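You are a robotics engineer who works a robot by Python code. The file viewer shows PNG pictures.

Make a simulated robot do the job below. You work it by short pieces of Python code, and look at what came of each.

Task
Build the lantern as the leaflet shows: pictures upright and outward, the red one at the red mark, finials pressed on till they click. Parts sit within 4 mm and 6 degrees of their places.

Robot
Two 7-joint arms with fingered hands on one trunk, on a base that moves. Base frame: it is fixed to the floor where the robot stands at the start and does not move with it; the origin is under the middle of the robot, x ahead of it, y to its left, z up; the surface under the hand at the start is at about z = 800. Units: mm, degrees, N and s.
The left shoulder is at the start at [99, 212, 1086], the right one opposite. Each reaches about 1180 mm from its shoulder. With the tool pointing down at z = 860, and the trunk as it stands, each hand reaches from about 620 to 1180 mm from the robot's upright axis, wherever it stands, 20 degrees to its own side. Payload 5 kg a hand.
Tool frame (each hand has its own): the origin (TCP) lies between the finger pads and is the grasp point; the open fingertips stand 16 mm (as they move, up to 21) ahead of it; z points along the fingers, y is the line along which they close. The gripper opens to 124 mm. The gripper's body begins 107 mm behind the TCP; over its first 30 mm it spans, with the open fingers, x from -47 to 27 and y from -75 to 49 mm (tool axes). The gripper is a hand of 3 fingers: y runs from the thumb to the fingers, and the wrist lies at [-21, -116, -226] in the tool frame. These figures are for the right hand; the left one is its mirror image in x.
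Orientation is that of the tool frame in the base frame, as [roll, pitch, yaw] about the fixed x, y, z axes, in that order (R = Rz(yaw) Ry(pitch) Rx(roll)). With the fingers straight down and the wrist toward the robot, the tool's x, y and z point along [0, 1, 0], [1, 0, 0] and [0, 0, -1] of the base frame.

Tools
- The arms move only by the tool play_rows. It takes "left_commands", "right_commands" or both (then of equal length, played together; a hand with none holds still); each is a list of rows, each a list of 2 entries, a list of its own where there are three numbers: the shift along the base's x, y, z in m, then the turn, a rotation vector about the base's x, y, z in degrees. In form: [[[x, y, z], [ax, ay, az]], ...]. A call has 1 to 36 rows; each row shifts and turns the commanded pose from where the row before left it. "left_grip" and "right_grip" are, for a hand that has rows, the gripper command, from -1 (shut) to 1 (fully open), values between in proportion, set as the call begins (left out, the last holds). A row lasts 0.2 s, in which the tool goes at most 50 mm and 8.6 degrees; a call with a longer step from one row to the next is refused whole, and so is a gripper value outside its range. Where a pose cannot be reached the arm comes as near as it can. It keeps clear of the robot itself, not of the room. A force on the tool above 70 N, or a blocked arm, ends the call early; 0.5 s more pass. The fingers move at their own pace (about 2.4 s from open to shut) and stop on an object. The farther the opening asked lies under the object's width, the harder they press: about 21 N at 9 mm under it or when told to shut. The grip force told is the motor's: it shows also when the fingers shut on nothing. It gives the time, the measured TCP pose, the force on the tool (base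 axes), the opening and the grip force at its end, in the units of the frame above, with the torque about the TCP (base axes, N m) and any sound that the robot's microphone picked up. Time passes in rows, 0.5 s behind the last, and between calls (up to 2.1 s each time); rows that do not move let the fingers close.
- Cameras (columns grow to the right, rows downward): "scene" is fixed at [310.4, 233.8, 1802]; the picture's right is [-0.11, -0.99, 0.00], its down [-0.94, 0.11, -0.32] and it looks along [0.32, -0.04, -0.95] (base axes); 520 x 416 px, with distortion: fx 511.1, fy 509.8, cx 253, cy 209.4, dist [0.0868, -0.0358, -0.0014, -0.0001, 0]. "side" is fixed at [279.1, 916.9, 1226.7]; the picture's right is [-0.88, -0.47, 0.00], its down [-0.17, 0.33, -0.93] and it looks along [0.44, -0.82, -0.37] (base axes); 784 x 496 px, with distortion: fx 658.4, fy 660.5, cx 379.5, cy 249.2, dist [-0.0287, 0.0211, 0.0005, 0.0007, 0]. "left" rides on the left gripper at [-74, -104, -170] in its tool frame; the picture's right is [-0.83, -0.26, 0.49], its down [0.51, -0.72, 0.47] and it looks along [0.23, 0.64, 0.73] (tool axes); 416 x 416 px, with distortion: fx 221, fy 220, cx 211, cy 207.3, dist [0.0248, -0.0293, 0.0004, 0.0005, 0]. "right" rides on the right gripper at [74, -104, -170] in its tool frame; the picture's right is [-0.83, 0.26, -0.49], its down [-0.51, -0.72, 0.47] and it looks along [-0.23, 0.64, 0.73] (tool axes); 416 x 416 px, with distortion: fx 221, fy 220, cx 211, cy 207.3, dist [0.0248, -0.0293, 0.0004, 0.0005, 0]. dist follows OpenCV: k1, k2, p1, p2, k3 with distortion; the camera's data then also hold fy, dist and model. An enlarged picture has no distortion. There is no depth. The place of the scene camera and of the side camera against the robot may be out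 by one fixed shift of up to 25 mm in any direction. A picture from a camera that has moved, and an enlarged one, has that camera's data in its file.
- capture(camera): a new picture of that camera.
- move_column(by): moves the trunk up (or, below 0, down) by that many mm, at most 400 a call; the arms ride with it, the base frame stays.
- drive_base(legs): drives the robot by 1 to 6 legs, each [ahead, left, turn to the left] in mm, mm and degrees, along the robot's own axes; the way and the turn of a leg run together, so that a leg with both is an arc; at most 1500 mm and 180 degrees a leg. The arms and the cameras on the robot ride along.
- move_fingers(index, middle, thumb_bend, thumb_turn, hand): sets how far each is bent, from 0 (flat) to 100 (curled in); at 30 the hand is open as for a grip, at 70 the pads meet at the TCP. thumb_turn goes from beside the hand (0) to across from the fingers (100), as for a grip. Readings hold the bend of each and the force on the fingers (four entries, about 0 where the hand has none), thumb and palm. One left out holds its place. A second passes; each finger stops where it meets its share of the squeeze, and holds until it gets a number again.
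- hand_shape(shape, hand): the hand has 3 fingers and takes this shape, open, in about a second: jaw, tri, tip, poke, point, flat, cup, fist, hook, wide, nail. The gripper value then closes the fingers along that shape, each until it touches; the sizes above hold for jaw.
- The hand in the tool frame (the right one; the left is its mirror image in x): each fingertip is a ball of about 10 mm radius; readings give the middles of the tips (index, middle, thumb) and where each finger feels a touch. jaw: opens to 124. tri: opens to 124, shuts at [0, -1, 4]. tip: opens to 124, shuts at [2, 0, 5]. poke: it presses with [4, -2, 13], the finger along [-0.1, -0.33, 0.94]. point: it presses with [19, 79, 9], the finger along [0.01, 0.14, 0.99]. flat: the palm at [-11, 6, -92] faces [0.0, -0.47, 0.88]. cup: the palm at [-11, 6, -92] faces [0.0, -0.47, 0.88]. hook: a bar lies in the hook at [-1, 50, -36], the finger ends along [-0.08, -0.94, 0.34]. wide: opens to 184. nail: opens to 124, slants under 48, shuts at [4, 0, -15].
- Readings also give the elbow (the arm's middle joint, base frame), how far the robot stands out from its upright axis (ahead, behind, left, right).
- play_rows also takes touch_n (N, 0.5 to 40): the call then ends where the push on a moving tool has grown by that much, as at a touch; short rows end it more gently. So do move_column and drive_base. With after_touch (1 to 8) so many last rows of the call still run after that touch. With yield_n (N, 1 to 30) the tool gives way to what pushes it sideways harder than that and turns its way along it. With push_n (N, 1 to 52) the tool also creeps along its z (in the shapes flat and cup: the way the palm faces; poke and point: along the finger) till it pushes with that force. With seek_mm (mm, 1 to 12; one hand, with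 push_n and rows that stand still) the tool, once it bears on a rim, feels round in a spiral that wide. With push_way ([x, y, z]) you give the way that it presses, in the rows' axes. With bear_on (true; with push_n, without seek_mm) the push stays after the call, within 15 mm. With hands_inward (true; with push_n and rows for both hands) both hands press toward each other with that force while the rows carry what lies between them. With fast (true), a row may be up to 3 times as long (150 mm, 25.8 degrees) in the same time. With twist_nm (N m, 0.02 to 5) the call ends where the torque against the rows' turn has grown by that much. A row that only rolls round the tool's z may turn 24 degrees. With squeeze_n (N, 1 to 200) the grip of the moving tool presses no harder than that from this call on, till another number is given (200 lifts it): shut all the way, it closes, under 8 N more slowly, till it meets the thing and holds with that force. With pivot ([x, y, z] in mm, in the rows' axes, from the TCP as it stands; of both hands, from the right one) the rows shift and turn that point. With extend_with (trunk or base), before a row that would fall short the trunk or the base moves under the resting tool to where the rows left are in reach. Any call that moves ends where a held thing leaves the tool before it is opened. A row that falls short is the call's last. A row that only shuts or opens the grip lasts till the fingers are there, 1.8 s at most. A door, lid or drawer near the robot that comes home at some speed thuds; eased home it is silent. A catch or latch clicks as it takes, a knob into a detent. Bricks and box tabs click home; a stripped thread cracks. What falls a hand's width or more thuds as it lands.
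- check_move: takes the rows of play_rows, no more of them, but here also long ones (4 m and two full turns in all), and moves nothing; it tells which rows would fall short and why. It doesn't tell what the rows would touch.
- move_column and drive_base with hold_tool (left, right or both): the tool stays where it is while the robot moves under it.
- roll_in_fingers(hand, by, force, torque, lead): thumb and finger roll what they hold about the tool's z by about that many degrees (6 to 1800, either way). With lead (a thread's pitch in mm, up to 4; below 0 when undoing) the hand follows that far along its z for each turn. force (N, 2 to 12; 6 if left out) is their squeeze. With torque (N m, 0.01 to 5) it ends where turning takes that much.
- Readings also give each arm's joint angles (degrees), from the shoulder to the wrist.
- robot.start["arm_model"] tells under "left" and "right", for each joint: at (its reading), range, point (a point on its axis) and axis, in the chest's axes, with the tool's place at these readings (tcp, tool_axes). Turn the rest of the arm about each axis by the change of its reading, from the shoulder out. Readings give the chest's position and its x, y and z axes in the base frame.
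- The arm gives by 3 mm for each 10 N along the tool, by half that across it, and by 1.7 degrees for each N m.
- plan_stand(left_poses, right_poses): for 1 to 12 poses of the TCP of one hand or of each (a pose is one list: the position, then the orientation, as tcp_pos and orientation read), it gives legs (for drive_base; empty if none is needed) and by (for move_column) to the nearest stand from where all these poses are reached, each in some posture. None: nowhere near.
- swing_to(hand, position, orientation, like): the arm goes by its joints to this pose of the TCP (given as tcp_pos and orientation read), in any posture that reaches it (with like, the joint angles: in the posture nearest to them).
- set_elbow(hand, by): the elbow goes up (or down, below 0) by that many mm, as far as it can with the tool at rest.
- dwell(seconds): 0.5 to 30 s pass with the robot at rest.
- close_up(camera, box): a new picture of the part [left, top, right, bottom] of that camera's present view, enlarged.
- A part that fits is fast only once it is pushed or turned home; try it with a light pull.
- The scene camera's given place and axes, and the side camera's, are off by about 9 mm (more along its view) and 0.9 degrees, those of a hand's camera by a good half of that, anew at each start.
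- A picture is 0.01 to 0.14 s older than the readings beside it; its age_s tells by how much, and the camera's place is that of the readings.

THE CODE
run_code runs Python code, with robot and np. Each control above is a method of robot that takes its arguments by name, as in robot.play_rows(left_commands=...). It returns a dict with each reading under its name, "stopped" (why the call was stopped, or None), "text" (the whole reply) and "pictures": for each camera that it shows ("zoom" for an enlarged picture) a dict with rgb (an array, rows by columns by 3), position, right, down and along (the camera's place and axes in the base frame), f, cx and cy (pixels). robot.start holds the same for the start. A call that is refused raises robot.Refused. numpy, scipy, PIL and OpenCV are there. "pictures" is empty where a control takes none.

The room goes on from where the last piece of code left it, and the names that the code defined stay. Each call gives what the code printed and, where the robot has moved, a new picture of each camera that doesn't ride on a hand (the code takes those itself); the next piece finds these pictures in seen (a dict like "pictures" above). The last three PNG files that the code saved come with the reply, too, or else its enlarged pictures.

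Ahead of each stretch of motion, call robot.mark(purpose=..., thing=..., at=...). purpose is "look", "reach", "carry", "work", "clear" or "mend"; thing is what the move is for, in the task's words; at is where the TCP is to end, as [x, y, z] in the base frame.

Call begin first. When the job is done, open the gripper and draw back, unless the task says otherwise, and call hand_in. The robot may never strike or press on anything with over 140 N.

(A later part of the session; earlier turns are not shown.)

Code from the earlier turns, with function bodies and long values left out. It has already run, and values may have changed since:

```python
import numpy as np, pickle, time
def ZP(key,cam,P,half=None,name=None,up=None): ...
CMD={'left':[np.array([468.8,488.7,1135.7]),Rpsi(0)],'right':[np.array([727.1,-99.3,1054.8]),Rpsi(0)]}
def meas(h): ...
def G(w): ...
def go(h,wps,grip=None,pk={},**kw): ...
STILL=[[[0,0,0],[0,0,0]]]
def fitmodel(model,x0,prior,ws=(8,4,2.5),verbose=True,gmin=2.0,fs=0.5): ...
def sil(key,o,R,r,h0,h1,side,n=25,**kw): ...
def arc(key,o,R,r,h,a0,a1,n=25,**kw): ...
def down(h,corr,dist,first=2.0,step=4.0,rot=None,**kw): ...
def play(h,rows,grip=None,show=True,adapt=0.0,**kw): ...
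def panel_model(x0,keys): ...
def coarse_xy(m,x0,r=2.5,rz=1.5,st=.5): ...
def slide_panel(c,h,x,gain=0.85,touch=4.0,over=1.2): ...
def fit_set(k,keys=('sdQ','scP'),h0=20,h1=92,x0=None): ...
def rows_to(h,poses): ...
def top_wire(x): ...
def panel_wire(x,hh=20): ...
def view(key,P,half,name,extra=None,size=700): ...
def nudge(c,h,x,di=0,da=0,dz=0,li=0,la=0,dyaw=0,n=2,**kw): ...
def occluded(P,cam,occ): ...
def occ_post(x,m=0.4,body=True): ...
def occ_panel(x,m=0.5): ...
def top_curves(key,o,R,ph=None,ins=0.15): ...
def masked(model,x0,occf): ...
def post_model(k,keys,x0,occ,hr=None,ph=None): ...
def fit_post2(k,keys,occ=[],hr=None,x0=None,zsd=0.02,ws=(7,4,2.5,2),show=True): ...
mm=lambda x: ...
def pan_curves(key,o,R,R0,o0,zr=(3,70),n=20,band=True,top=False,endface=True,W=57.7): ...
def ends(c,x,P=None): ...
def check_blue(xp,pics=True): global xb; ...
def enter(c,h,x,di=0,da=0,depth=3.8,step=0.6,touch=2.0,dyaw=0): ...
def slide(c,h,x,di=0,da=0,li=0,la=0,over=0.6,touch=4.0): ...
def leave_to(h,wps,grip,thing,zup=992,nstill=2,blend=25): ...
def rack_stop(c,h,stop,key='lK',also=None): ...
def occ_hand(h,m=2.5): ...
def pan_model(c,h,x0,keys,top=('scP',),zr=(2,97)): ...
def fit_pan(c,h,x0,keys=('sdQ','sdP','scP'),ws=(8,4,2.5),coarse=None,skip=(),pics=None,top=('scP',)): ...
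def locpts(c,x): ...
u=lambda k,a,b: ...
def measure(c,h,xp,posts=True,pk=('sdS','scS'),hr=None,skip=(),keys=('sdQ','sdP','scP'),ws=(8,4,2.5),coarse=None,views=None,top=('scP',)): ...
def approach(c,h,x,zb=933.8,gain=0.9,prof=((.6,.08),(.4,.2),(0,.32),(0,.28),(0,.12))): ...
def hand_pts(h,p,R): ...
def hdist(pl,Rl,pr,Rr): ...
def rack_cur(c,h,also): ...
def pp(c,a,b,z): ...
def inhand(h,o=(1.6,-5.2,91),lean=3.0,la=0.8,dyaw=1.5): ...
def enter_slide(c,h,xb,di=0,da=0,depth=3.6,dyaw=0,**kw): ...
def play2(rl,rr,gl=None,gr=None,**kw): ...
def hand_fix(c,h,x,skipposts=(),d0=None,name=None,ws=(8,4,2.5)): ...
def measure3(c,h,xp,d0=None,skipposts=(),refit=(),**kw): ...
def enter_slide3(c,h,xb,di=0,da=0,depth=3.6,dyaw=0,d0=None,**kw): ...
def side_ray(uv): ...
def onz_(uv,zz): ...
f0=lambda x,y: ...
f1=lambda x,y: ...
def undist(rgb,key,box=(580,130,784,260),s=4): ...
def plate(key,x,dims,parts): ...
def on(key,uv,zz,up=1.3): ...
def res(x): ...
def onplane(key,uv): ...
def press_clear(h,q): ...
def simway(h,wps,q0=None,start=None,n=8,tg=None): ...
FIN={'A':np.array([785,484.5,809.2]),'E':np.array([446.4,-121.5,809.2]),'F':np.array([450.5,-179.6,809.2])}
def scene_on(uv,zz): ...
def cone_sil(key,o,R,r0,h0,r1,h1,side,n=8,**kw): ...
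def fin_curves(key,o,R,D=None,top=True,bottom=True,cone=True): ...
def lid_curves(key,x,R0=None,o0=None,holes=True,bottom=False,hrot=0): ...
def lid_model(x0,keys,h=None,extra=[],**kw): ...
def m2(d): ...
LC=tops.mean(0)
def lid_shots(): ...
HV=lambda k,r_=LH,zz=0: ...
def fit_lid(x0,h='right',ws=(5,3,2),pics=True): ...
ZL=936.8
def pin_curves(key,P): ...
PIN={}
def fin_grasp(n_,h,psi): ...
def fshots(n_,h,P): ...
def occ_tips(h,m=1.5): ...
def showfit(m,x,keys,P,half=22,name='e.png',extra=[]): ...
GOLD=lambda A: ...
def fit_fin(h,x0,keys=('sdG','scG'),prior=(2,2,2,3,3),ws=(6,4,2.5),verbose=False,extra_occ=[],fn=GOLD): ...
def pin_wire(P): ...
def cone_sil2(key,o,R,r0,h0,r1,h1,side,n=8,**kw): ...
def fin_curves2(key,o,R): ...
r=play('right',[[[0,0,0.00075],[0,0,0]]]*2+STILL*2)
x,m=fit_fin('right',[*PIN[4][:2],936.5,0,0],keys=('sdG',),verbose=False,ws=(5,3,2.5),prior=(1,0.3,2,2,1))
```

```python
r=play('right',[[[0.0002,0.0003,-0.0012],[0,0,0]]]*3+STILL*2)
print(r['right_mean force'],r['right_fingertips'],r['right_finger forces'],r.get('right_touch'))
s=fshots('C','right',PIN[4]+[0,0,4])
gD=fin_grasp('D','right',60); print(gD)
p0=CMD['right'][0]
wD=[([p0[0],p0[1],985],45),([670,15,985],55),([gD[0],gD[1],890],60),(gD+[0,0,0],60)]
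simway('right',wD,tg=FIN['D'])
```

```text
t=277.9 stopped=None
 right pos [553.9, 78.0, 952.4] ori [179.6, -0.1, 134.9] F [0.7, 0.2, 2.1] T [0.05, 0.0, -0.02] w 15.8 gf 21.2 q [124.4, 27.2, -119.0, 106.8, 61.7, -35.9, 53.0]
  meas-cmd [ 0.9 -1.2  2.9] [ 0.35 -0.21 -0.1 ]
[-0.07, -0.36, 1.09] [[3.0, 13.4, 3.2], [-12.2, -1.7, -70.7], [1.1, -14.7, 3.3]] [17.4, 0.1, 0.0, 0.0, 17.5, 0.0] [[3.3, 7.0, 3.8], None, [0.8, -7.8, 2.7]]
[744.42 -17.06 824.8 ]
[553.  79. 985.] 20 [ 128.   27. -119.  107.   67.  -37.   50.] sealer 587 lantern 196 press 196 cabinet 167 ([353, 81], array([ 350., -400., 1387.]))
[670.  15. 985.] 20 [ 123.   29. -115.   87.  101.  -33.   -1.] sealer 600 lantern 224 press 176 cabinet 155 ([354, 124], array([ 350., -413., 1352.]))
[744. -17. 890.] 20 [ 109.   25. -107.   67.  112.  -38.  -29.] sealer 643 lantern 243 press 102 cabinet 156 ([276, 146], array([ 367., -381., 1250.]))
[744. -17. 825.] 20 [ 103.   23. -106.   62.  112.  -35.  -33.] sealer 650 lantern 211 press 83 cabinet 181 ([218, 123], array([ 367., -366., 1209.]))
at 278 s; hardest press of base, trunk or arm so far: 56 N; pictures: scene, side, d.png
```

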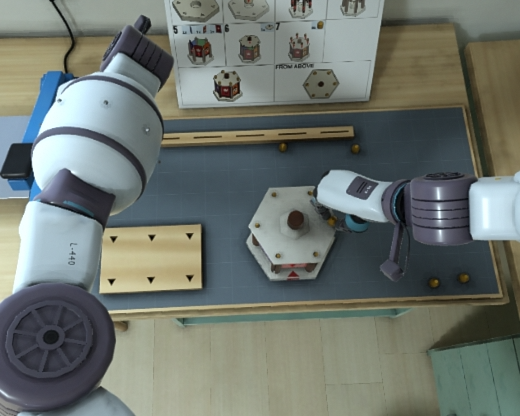

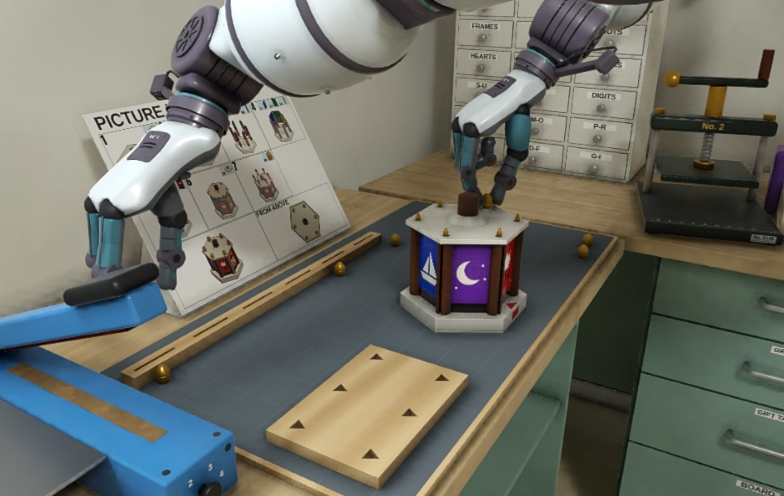

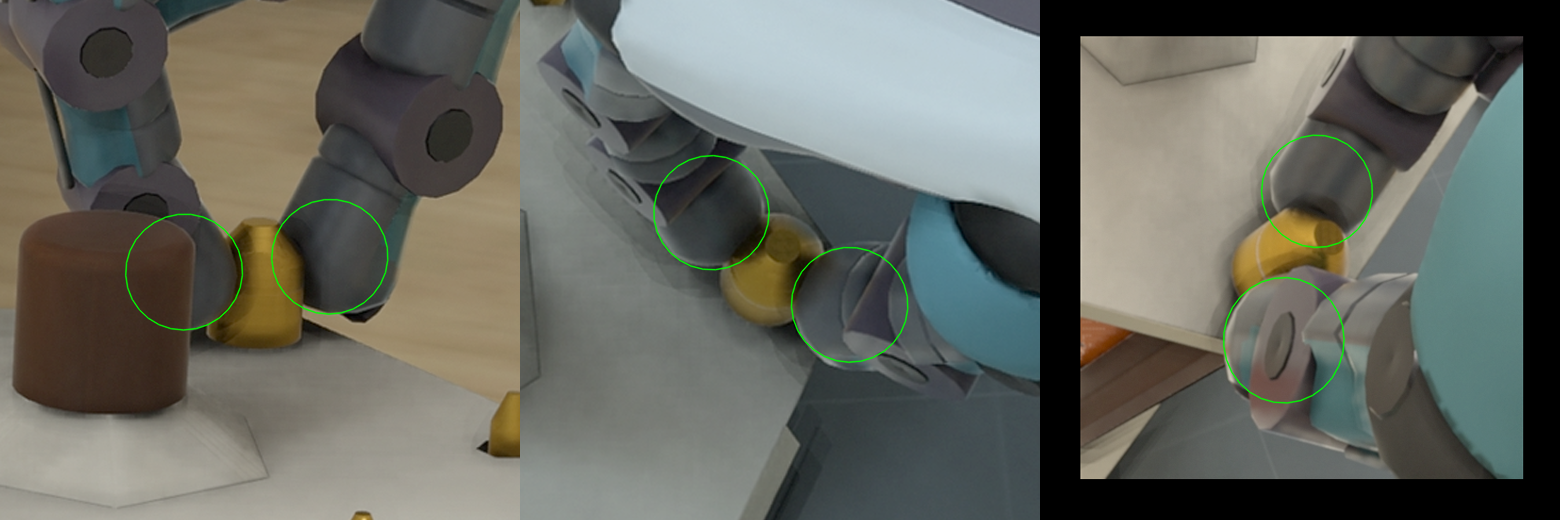

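```python
robot.mark(purpose='clear',thing='finial',at=[553,79,985])
r=play('right',STILL*2,grip=G(36),show=False); print(r['right_width'],r['right_finger forces'])
assert r['right_width']>24
robot.mark(purpose='reach',thing='finial',at=[744,-17,825])
wD=[([p0[0],p0[1],985],45),([670,15,985],55),([gD[0],gD[1],900],60),(gD+[0,0,22],60)]
r=go('right',wD,pk=dict(blend=25)); print(r['right_elbow'],r['right_fingertips'])
s=fshots('D','right',FIN['D']*[1,1,0]+[0,0,828])
ZP('sdL','side',[*LC[:2],940],half=90,name='a.png')
```

```text
39.3 [2.9, 0.0, 0.0, 0.0, 0.1, 0.0]
t=282.4 stopped=None
 right pos [745.3, -19.4, 847.5] ori [179.9, 0.0, 149.9] F [0.9, -1.1, 0.4] T [0.0, -0.02, -0.01] w 36.0 gf 0.0 q [105.4, 24.2, -106.2, 64.3, 111.8, -36.0, -31.3]
  meas-cmd [ 0.88 -2.34  0.7 ] [ 0.09 -0.05 -0.1 ]
[365.3, -372.5, 1220.9] [[1.5, 28.2, 4.6], [-12.8, -3.8, -56.6], [1.1, -28.7, 3.5]]
at 282 s; hardest press of base, trunk or arm so far: 56 N; pictures: scene, side, d.png, a.png
```

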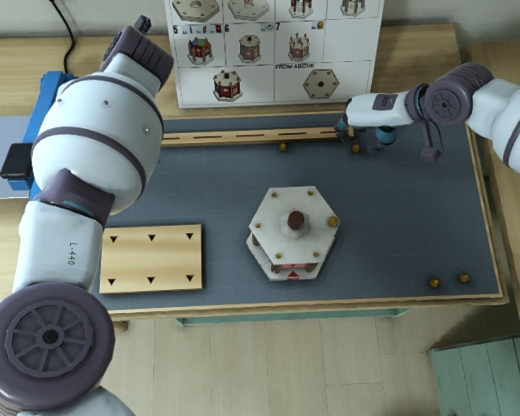

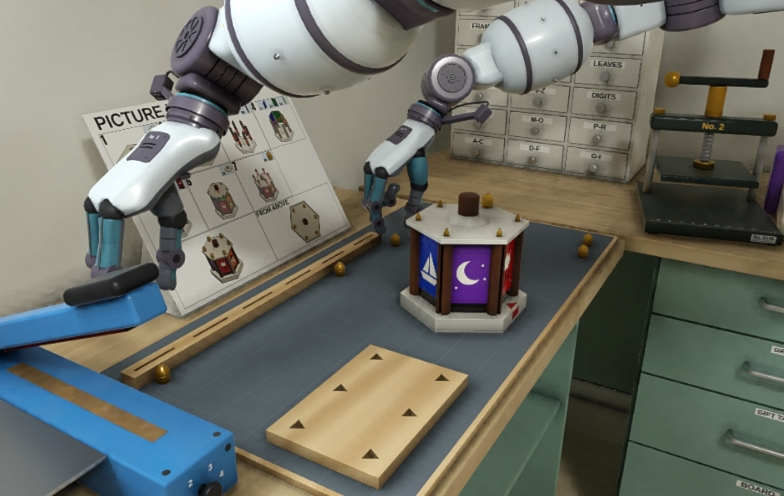

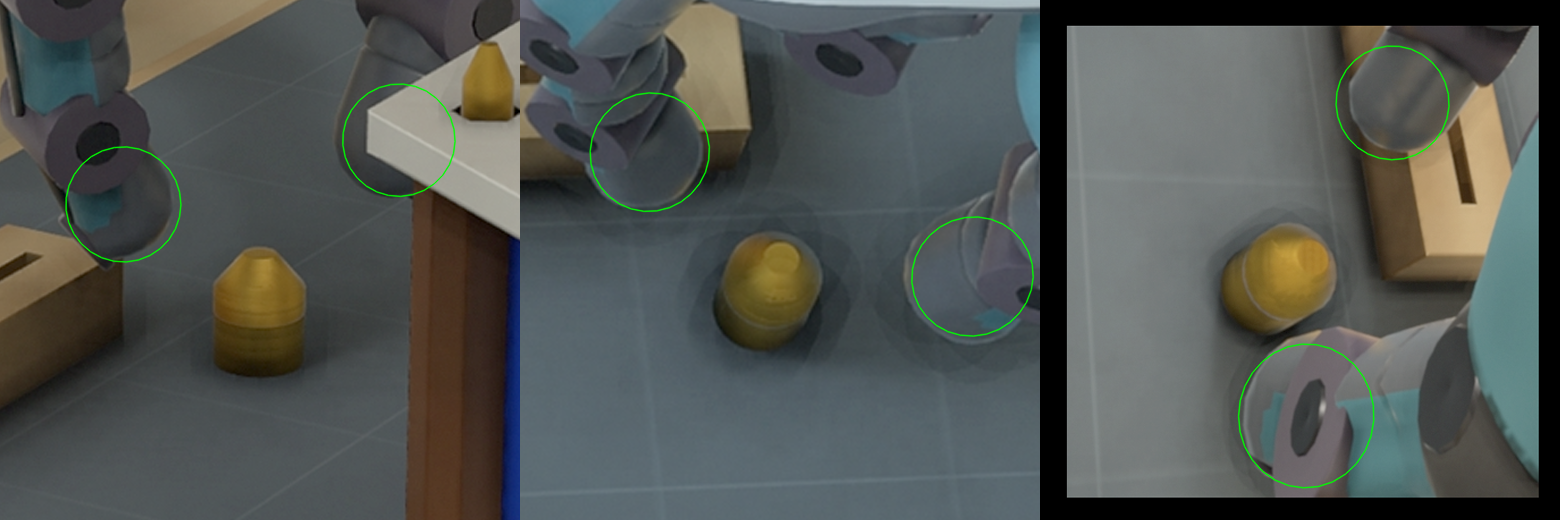

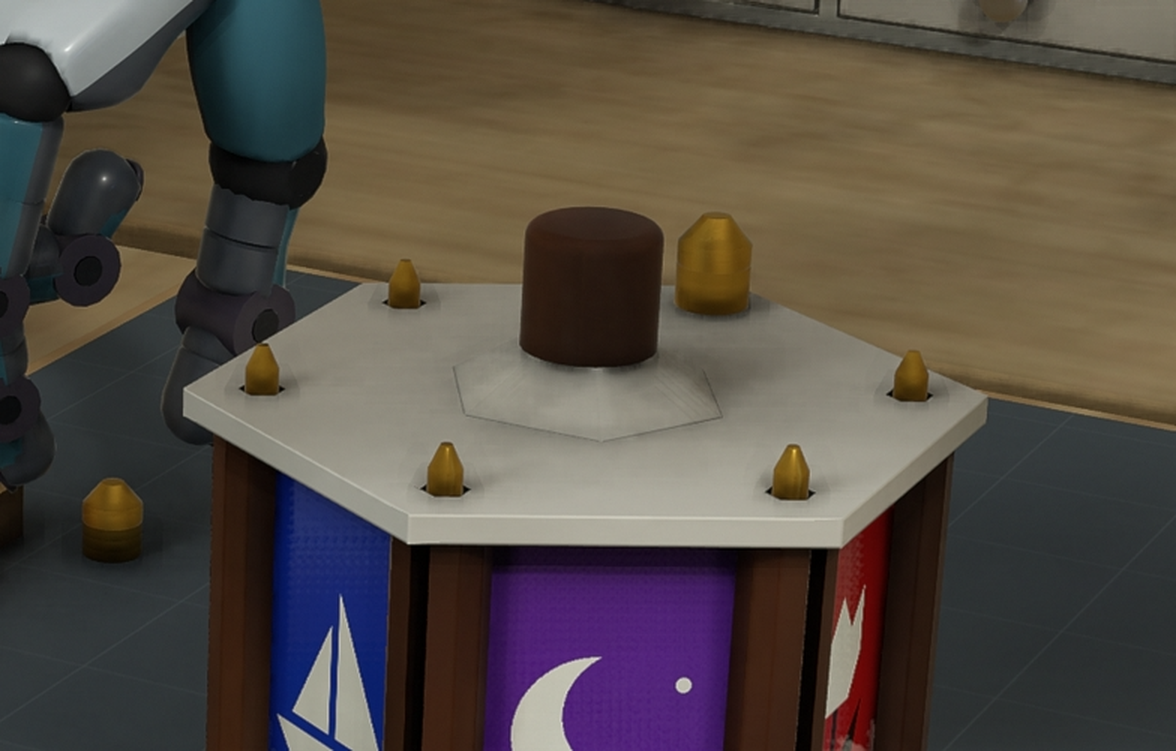

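```python
r=down('right',(-1.5,1.3),22,first=5,step=4.5,grip=G(30),touch_n=5)
print(r['right_fingertips'],r['right_finger forces'])
assert r['stopped'] is None and max(r['right_finger forces'])<1
s=fshots('D','right',FIN['D']*[1,1,0]+[0,0,820])
pm,Rme=meas('right'); print('finial in tool',Rme.T@(FIN['D']-pm))
```

```text
t=284.4 stopped=None
 right pos [743.5, -16.3, 827.0] ori [179.9, 0.2, 149.9] F [0.3, -0.3, -0.3] T [0.01, -0.05, -0.02] w 29.8 gf 0.0 q [103.5, 23.5, -105.6, 63.1, 111.1, -35.3, -32.0]
  meas-cmd [ 0.58 -0.54  2.2 ] [-0.01 -0.22 -0.1 ]
[[2.2, 24.7, 5.3], [-12.9, -4.0, -56.1], [0.2, -26.4, 3.7]] [0.1, 0.0, 0.0, 0.0, 0.0, 0.1]
finial in tool [ 0.09 -0.63 17.84]
at 284 s; hardest press of base, trunk or arm so far: 56 N; pictures: scene, side, d.png
```

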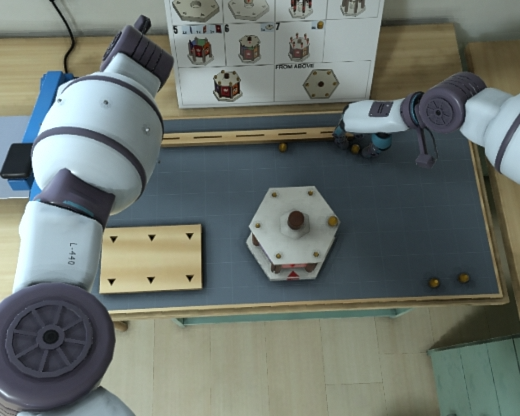

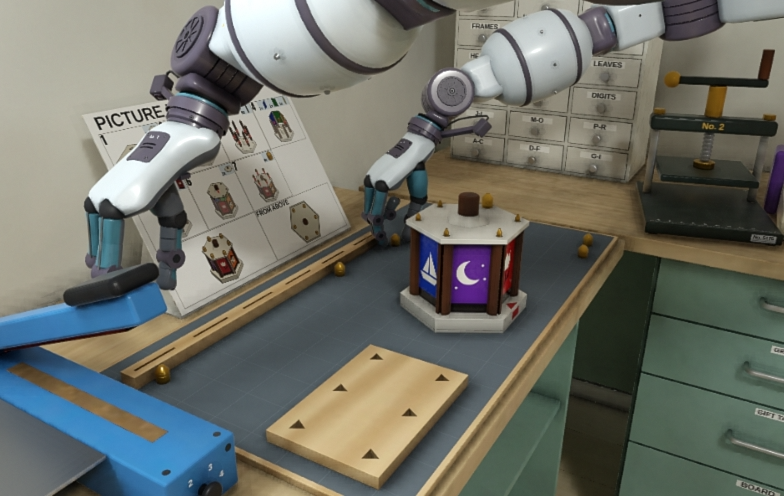

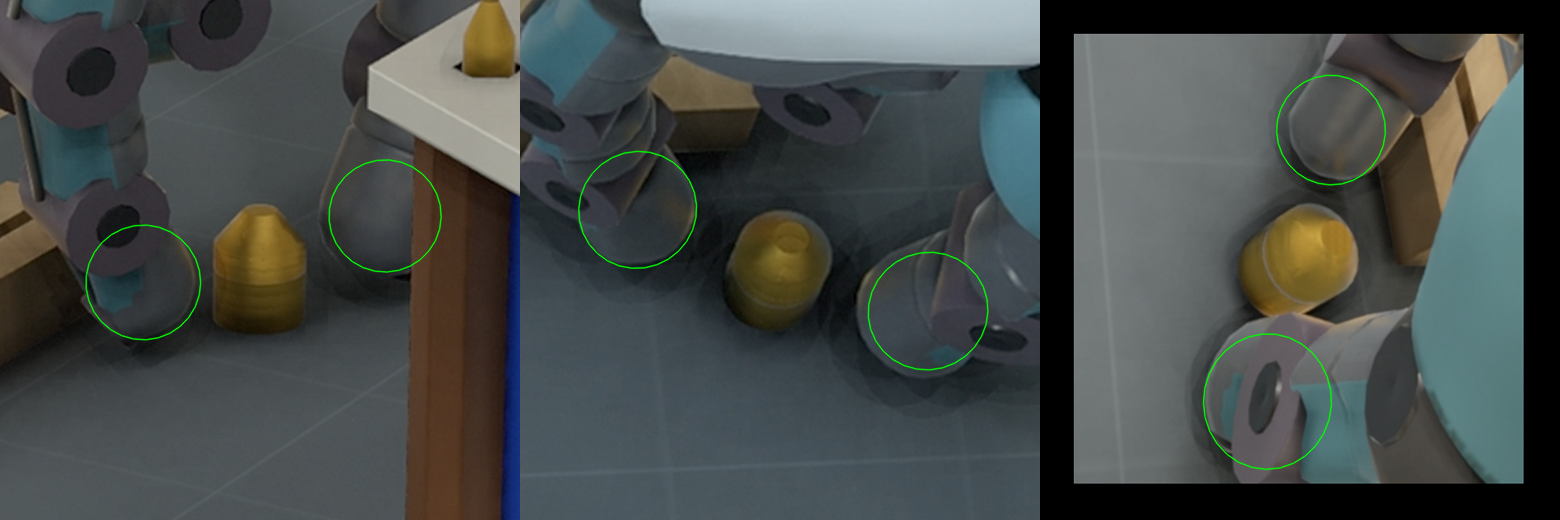

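```python
r=play('right',[[[0.0006,-0.0003,-0.0012],[0,0,0]]]+STILL*6,grip=G(7))
print(r['right_fingertips'],r['right_finger forces'],r.get('right_touch'))
s=fshots('D','right',FIN['D']*[1,1,0]+[0,0,820])
pm,Rme=meas('right'); print('finial in tool',Rme.T@(FIN['D']-pm))
def fit_pin(k,verbose=False):
    ZP('sdP','side',PIN[k],half=65); ZP('scP','scene',PIN[k])
    def mod(x):
        out=pin_curves('sdP',x)+pin_curves('scP',x)
        return out
    P=PIN[k]
    def mod2(x):
        o=np.array([x[0],x[1],x[2]-9.25]); I=np.eye(3)
        out=[sil('sdP',o,I,3.4,1.0,3.6,s,5,along=1) for s in (1,-1)]+cone_sil2('sdP',o,I,3.4,3.85,1.4,9.25,1,6)+cone_sil2('sdP',o,I,3.4,3.85,1.4,9.25,-1,6)+[arc('sdP',o,I,1.4,9.25,130,230,5,along=0)]
        out+=[arc('scP',o,I,1.4,9.25,0,330,10,along=0,ws=.5,wt=.5)]+[sil('scP',o,I,3.4,1.0,3.6,s,5,along=1) for s in (1,-1)]
        return out
    x,sd,f=fitmodel(mod2,P,[1,1,0.4],ws=(4,2.5),verbose=verbose); print('pin',k,x,'moved',x-P)
    return x,mod2
for k in (0,1,2,3,5): x,m=fit_pin(k)
showfit(m,x,('sdP','scP'),x,half=15)
```

```text
t=286.4 stopped=None
 right pos [744.4, -15.6, 825.5] ori [179.9, 0.2, 149.9] F [-0.4, -0.7, 0.0] T [-0.02, -0.01, 0.0] w 14.2 gf 18.2 q [103.3, 23.4, -105.4, 62.8, 111.2, -35.3, -32.3]
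  meas-cmd [0.88 0.46 1.9 ] [-0.01 -0.22 -0.1 ]
[[3.1, 14.2, 4.7], [-11.5, -3.2, -70.4], [0.0, -15.0, 2.5]] [15.4, 0.1, 0.1, 0.0, 15.7, 0.0] [[2.3, 7.8, 4.2], None, [0.4, -7.2, 2.0]]
finial in tool [ 0.51 -1.68 16.34]
pin 0 [613.26 175.5  945.96] moved [-0.11 -0.03 -0.17]
pin 1 [557.48 211.97 946.  ] moved [-0.    0.5  -0.06]
pin 2 [498.75 181.15 946.  ] moved [-0.05  0.03 -0.06]
pin 3 [495.44 115.33 945.99] moved [-0.03 -0.08 -0.05]
pin 5 [610.26 109.21 946.06] moved [-0.41  0.33 -0.02]
at 286 s; hardest press of base, trunk or arm so far: 56 N; pictures: scene, side, d.png, e.png
```

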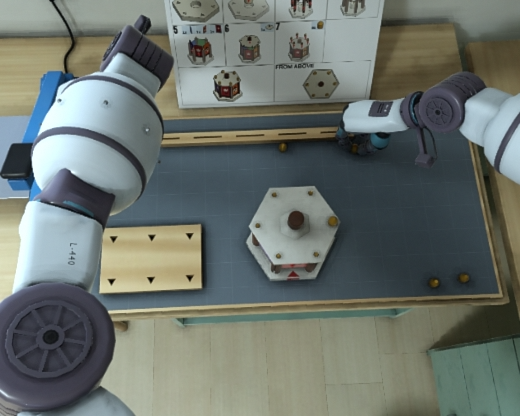

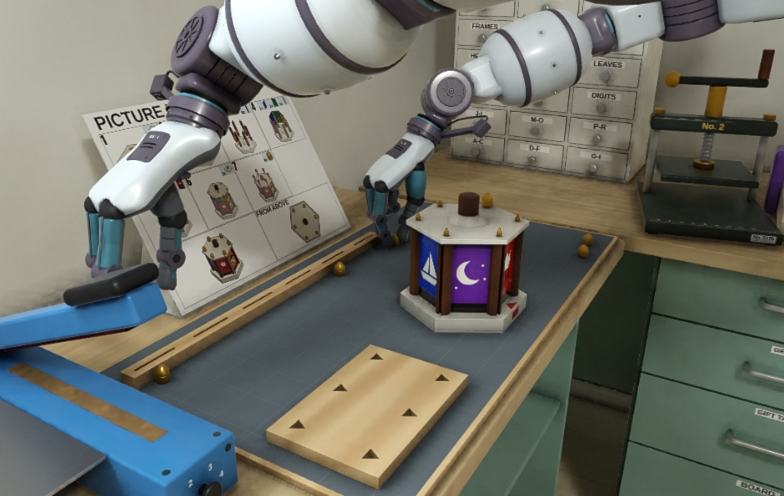

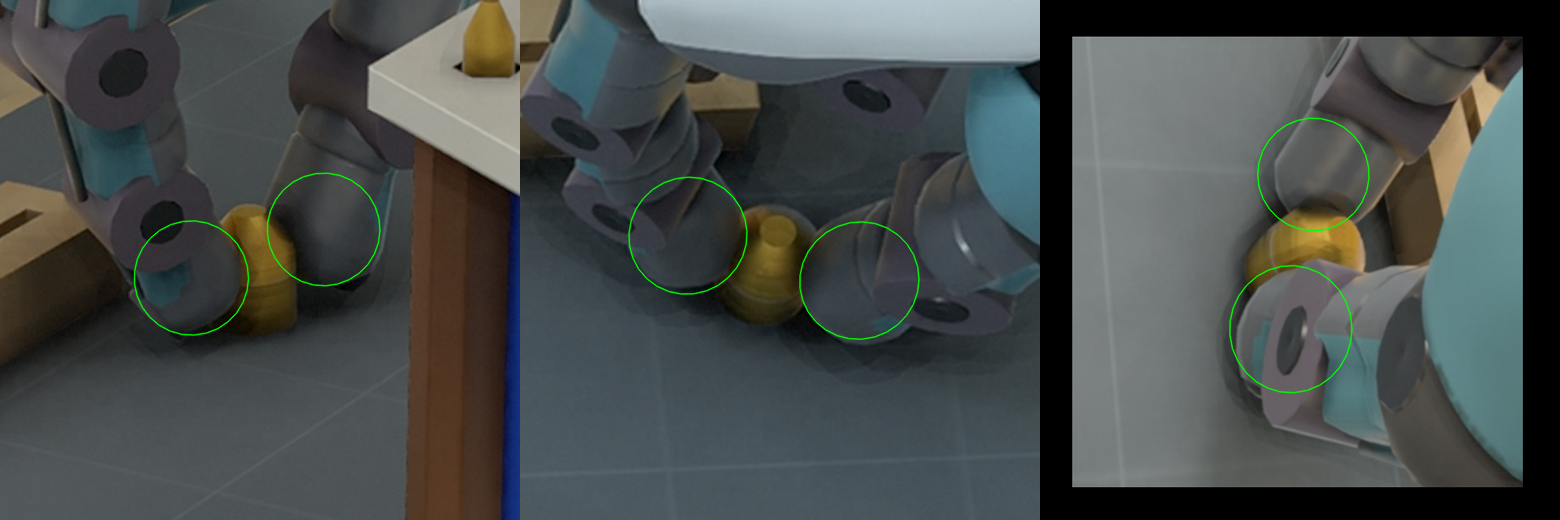

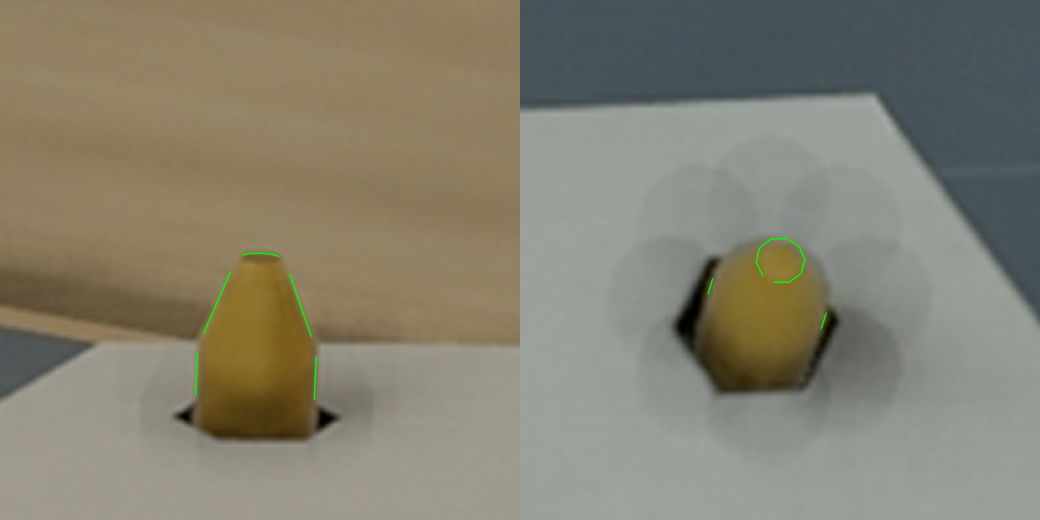

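```python
PIN[5]=np.array([610.4,109.1,946.05])
tgt=PIN[5]+[1.0,-0.8,19.5]; p0=CMD['right'][0]
w=[([p0[0],p0[1],885],60),([690,45,985],50),([tgt[0]+12,tgt[1]-8,990],45),(tgt,45)]
simway('right',w,tg=PIN[5])
robot.mark(purpose='carry',thing='finial',at=[float(round(v)) for v in tgt])
r=go('right',w,pk=dict(blend=25))
print(r['right_fingertips'],r['right_finger forces'],r.get('right_touch'),r['right_elbow'])
s=fshots('D','right',PIN[5]+[0,0,8])
pm,Rme=meas('right'); x0=[*(pm+Rme@[2,0.5,16.6]),0,0]
x,m=fit_fin('right',x0,verbose=True,ws=(6,3,2.5),prior=(2,2,2,1.5,1.5))
showfit(m,x,('sdG','scG'),PIN[5]+[0,0,8],half=25,extra=pin_wire(PIN[5]))
print('off from pin',x[:3]-PIN[5],'in tool',Rme.T@(x[:3]-pm))
```

```text
[744. -16. 885.] 20 [ 108.   25. -106.   67.  111.  -38.  -29.] sealer 649 lantern 213 press 82 cabinet 180 ([253, 239], array([ 366., -381., 1243.]))
[690.  45. 985.] 20 [ 123.   24. -117.   84.   98.  -33.    8.] sealer 609 lantern 235 press 107 cabinet 175 ([263, 175], array([ 364., -378., 1357.]))
[623. 100. 990.] 20 [ 129.   21. -122.   95.   80.  -31.   39.] sealer 562 lantern 211 press 202 cabinet 186 ([244, 97], array([ 364., -349., 1403.]))
[611. 108. 966.] 20 [ 128.   20. -123.   96.   75.  -30.   44.] sealer 549 lantern 185 press 240 cabinet 211 ([222, 83], array([ 369., -343., 1392.]))
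t=289.5 stopped=None
 right pos [612.3, 107.9, 968.0] ori [179.8, 0.0, 135.2] F [1.7, 0.4, -1.1] T [0.01, -0.02, 0.01] w 14.1 gf 17.3 q [128.1, 19.4, -123.9, 95.7, 75.1, -29.2, 44.6]
  meas-cmd [ 0.9  -0.4   2.45] [ 0.14 -0.14  0.2 ]
[[3.1, 14.2, 4.7], [-11.5, -3.2, -70.4], [2.4, -14.2, 3.1]] [13.3, 0.1, 0.1, 0.0, 13.2, 0.0] [[3.5, 7.7, 4.4], None, [1.6, -7.5, 2.6]] [371.6, -339.3, 1397.8]
    sdG sil+1 12/14 in med -0.22
    sdG cone+1 7/8 in med 0.15
    sdG cone-1 1/3 in med -1.06
    sdG arc0 1/16 in med 1.74
    sdG arc20 10/10 in med 0.36
    scG arc0 12/12 in med 0.32
    scG arc14 9/11 in med 0.04
    scG arc20 12/12 in med -0.38
finial [611.24 109.14 950.63   1.04   1.88] sd [0.09 0.1  0.06 0.45 0.47]
off from pin [0.84 0.04 4.58] in tool [ 1.63  0.07 17.37]
at 290 s; hardest press of base, trunk or arm so far: 56 N; pictures: scene, side, d.png, e.png
```

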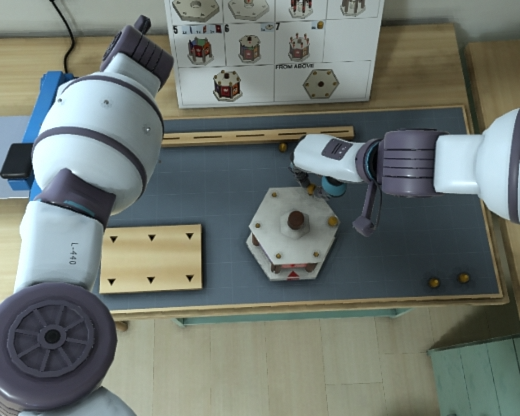

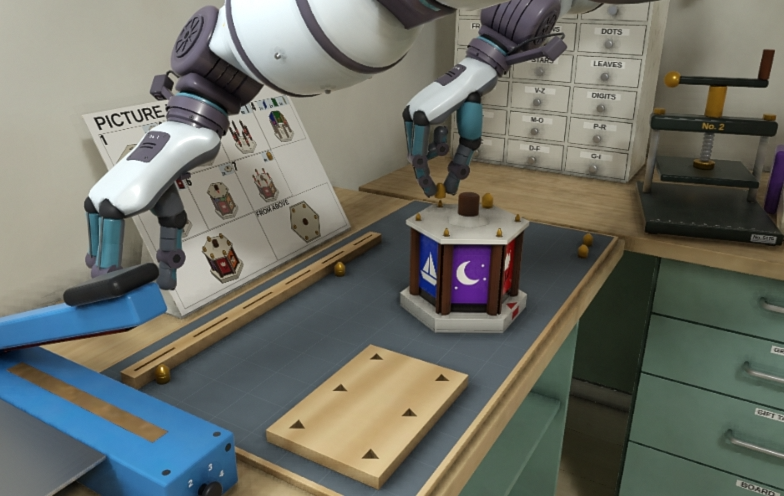

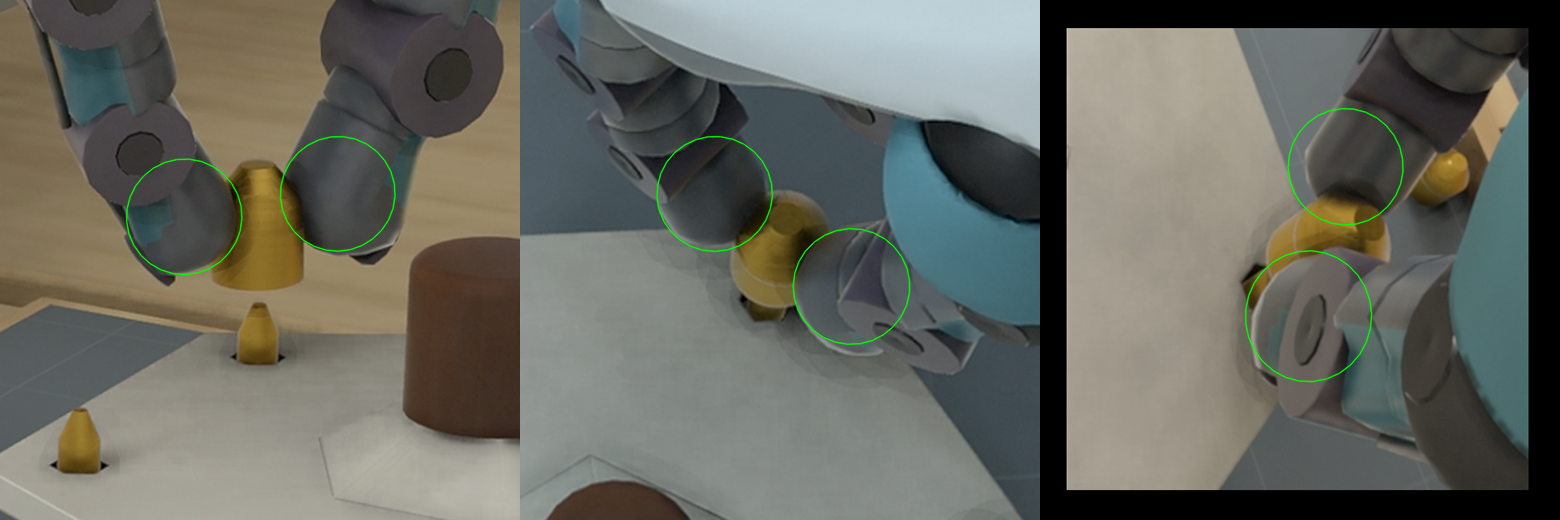

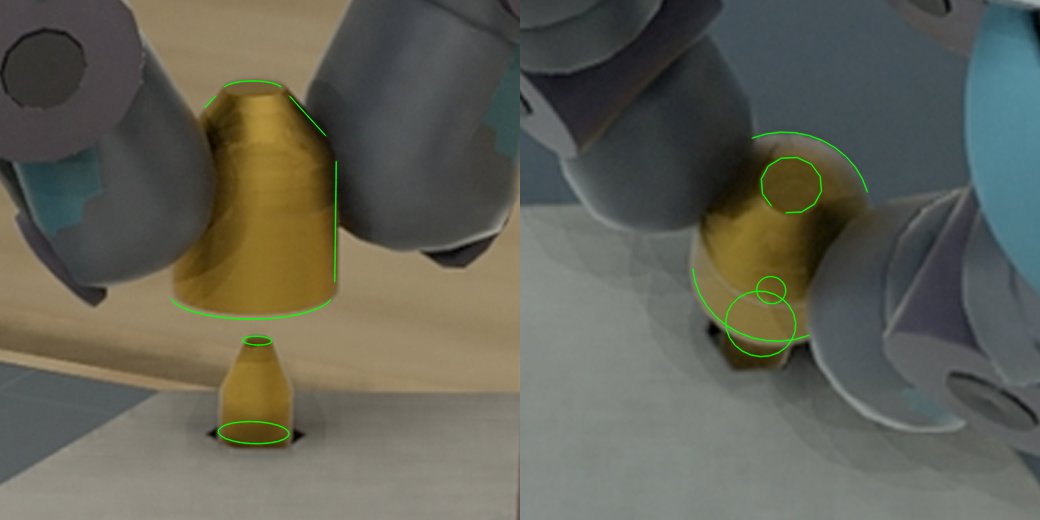

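```python
def seat(h,k,corr,dist,F=15):
    robot.mark(purpose='work',thing='finial',at=[float(round(PIN[k][0])),float(round(PIN[k][1])),953.])
    z0=meas(h)[0][2]
    r=down(h,corr,dist,first=2.0,step=2.0,touch_n=4); pm=meas(h)[0]
    if z0-pm[2]<dist-2.5:
        print('stopped early, went',z0-pm[2]); return False
    seat.neutral=[CMD[h][0].copy(),pm.copy()]
    r=play(h,STILL*5,push_n=F); print(r[h+'_fingertips'],r[h+'_finger forces'],r.get(h+'_touch'),'heard',r.get('heard'))
    return r.get('heard')
hd=seat('right',5,(-0.4,0),13.5)
s=fshots('D','right',PIN[5]+[0,0,4])
x,m=fit_fin('right',[*PIN[5][:2],936.3,0,0],keys=('sdG',),verbose=False,ws=(5,3,2.5),prior=(1,0.3,2,2,0.5)); print(x[2]-ZL)
```

```text
t=291.2 stopped=None
 right pos [611.8, 107.3, 954.8] ori [179.8, -0.1, 135.2] F [0.4, -0.3, 0.3] T [0.0, -0.01, -0.04] w 14.2 gf 17.5 q [127.6, 19.1, -124.6, 95.5, 73.6, -28.4, 45.8]
  meas-cmd [ 0.8  -1.    2.75] [ 0.21 -0.07  0.2 ]
t=292.7 stopped=None
 right pos [611.3, 109.1, 952.0] ori [179.6, -0.3, 135.2] F [-0.4, 0.3, 13.9] T [0.06, 0.05, -0.02] w 15.8 gf 20.9 q [127.0, 19.1, -124.4, 95.3, 73.0, -28.4, 46.1]
  meas-cmd [0.3 0.8 0. ] [ 0.5  -0.07  0.2 ]
   heard snap
[[3.7, 14.1, 3.9], [-11.5, -3.2, -70.4], [0.5, -14.7, 2.8]] [21.8, 0.0, 0.1, 0.0, 20.6, 0.1] [[2.0, 8.5, 6.0], None, [2.1, -9.0, 3.8]] heard snap
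finial [611.86 109.06 935.69   1.45  -5.05] sd [0.15 0.3  0.12 0.45 0.73]
-1.1110246551905902
at 293 s; hardest press of base, trunk or arm so far: 56 N; pictures: scene, side, d.png
```

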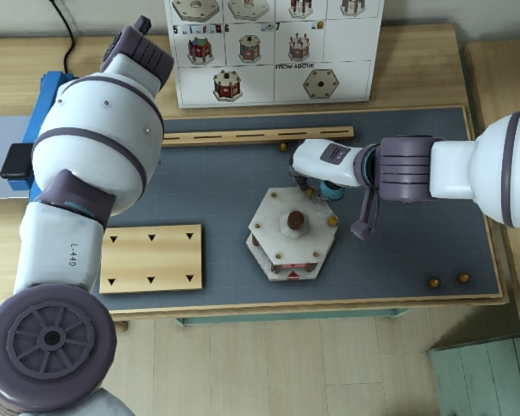

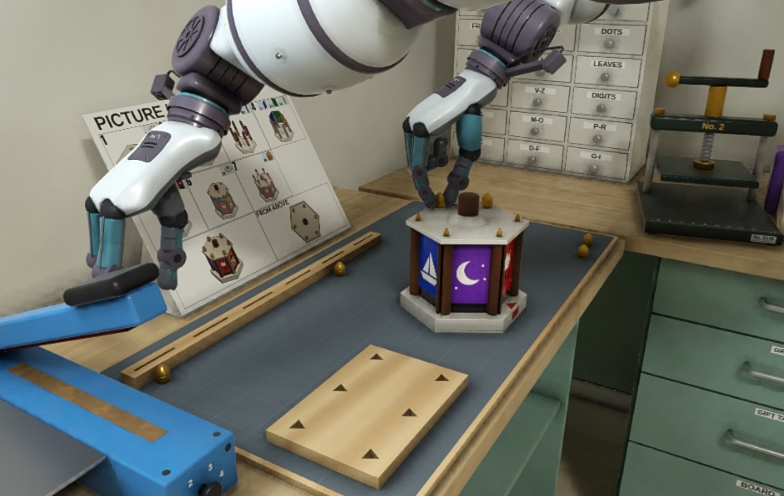

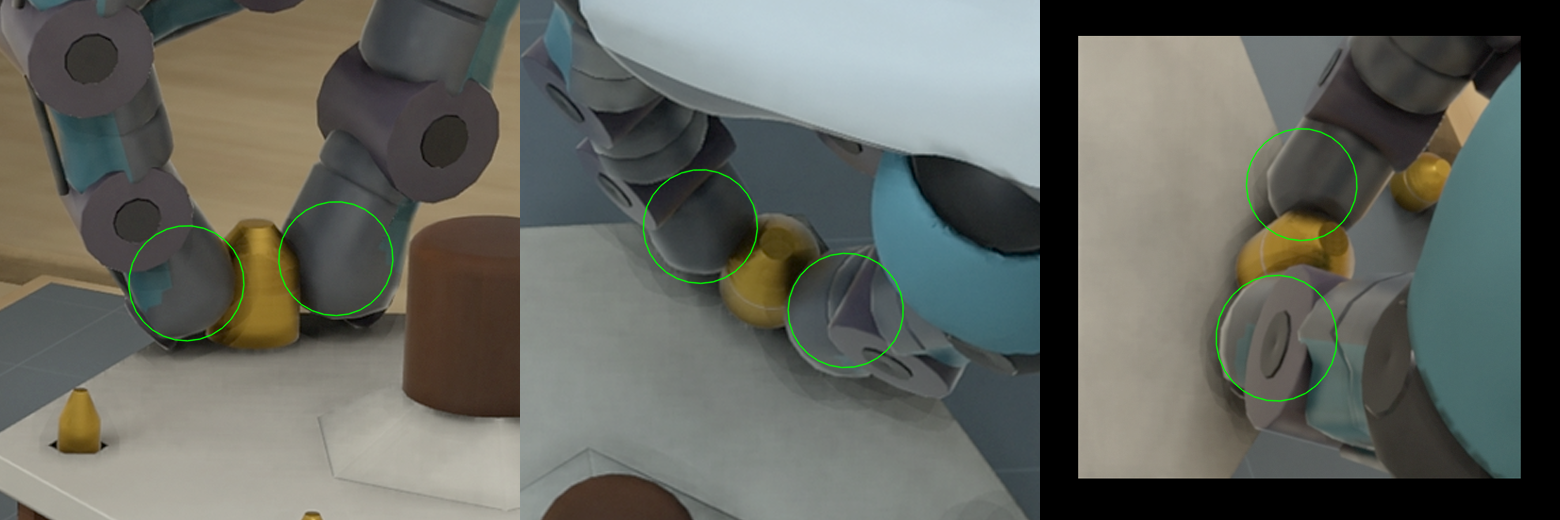

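```python
def lightpull(h,k,d=9.5,n=4):
    z0=meas(h)[0][2]
    r=play(h,[[[0,0,d/n/1000],[0,0,0]]]*n+STILL*2); print('mean force',r[h+'_mean force'],'rose',meas(h)[0][2]-z0,r[h+'_finger forces'])
    s=fshots('D',h,PIN[k]+[0,0,4])
    x,m=fit_fin(h,[*PIN[k][:2],937,0,0],keys=('sdG',),verbose=False,ws=(7,3,2.5),prior=(1,0.3,2,2,0.5)); print(x[2]-ZL)
    return r
r=lightpull('right',5)
```

```text
t=294.1 stopped=None
 right pos [611.1, 108.4, 953.2] ori [179.7, -0.1, 135.3] F [-0.2, 0.4, -1.6] T [0.01, -0.02, -0.02] w 14.7 gf 18.7 q [127.3, 19.3, -124.1, 95.6, 73.3, -28.9, 45.7]
  meas-cmd [ 0.1  0.1 -8.3] [ 0.28 -0.14  0.3 ]
mean force [0.42, 0.09, -2.16] rose 1.2000000000000455 [15.9, 0.0, 0.1, 0.1, 15.6, 0.0]
finial [611.02 109.04 937.37   1.61  -6.2 ] sd [0.15 0.31 0.12 0.4  0.7 ]
0.5662118810629408
at 294 s; hardest press of base, trunk or arm so far: 56 N; pictures: scene, side, d.png
```

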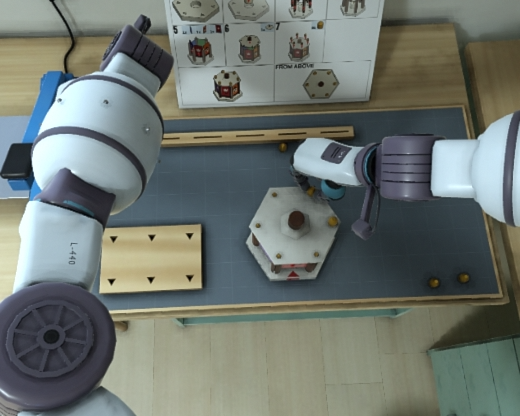

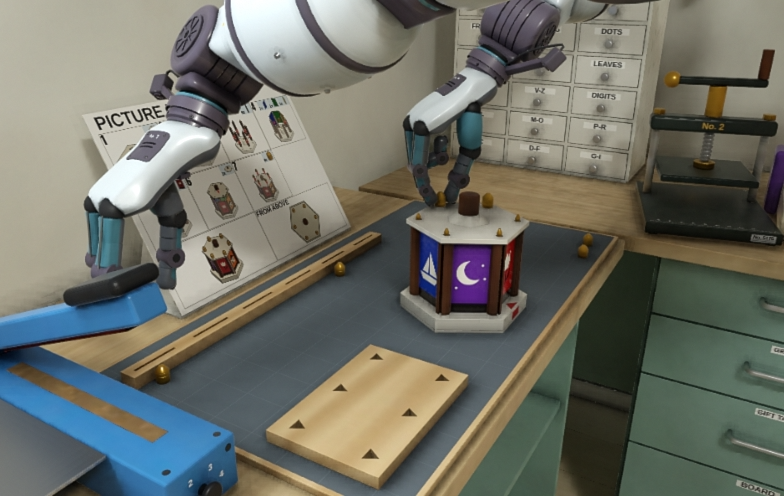

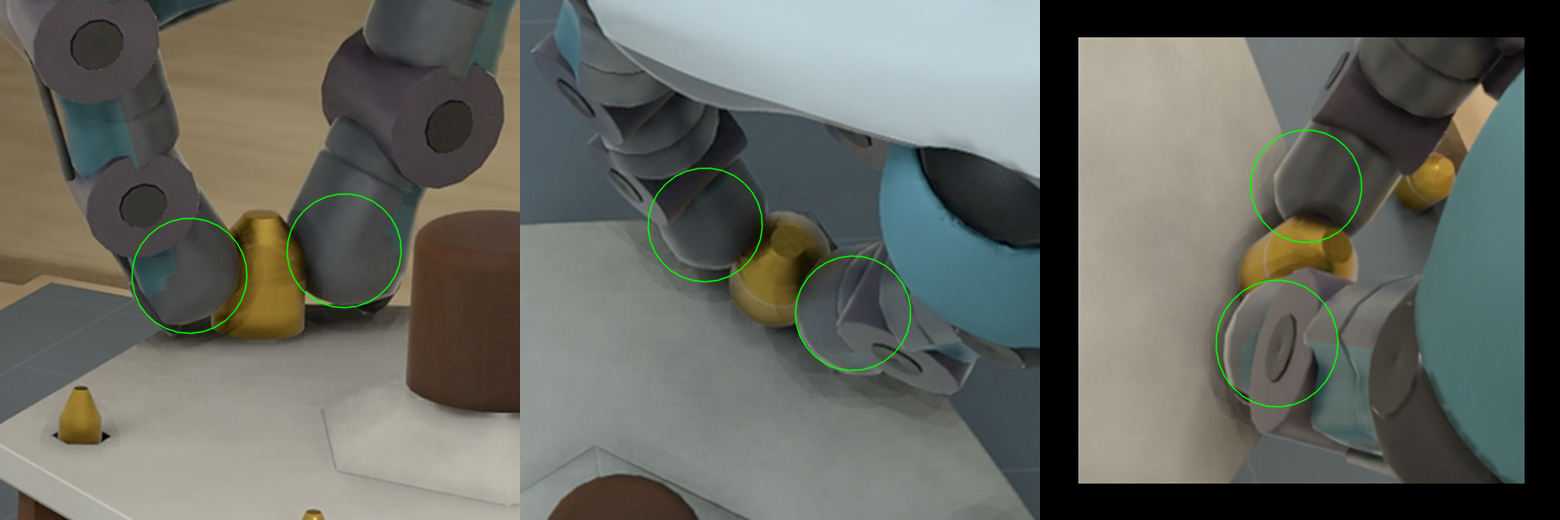

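```python
CMD['right'][0][2]=951.6
gB=fin_grasp('B','right',85); print(gB); p0=CMD['right'][0].copy()
wB=[([p0[0],p0[1],982],45),([700,122,985],70),([gB[0],gB[1],900],85),(gB+[-0.8,0.4,21],85)]
simway('right',wB,tg=FIN['B'])
def letgo(h,k,dz=2.2,w=32):
    r=play(h,[[[0,0,-dz/1000],[0,0,0]]],show=False); print('set down',r[h+'_wrist_force'])
    robot.mark(purpose='clear',thing='finial',at=[float(round(PIN[k][0])),float(round(PIN[k][1])),982.])
    r=play(h,STILL,grip=G(w),show=False); print('open',r[h+'_width'],r[h+'_finger forces'],r[h+'_wrist_force'])
    assert r[h+'_width']>22
letgo('right',5)
robot.mark(purpose='reach',thing='finial',at=[float(round(v)) for v in gB])
r=go('right',wB,pk=dict(blend=25)); print(r['right_elbow'],r['right_fingertips'])
s=fshots('B','right',FIN['B']*[1,1,0]+[0,0,828])
ZP('sdL','side',[*LC[:2],940],half=90,name='a.png')
pm,Rme=meas('right'); print('finial in tool',Rme.T@(FIN['B']-pm))
```

```text
[763.44 136.39 824.8 ]
[611. 108. 982.] 20 [ 130.   20. -123.   96.   77.  -30.   44.] sealer 546 lantern 176 press 242 cabinet 217 ([388, 118], array([ 366., -342., 1408.]))
[700. 122. 985.] 20 [ 115.   17. -106.   70.  114.  -42.  -26.] sealer 548 lantern 201 press 186 cabinet 220 ([367, 139], array([ 388., -313., 1306.]))
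[763. 136. 900.] 20 [103.   2. -96.  35. 123. -59. -64.] sealer 520 lantern 175 press 181 cabinet 248 ([286, 145], array([ 393., -189., 1210.]))
[763. 137. 846.] 20 [ 99.  -1. -95.  28. 124. -58. -69.] sealer 510 lantern 134 press 241 cabinet 363 ([237, 129], array([ 384., -163., 1178.]))
set down [-0.3, -0.1, -0.6]
open 32.8 [0.0, 0.0, 0.0, 0.0, 0.5, 0.1] [-0.4, -0.1, 0.9]
t=299.1 stopped=None
 right pos [763.5, 136.0, 849.3] ori [179.9, 0.0, 175.0] F [-1.5, -0.3, 0.0] T [-0.02, -0.01, 0.0] w 32.8 gf 0.0 q [98.8, -1.1, -92.6, 27.8, 121.0, -58.8, -68.9]
  meas-cmd [ 0.86 -0.79  3.5 ] [ 0.1  -0.01 -0.  ]
[381.9, -163.9, 1176.3] [[2.5, 25.6, 5.0], [-12.7, -4.1, -57.1], [0.0, -26.8, 4.0]]
finial in tool [ 1.3  -0.09 40.13]
at 299 s; hardest press of base, trunk or arm so far: 56 N; pictures: scene, side, d.png, a.png
```

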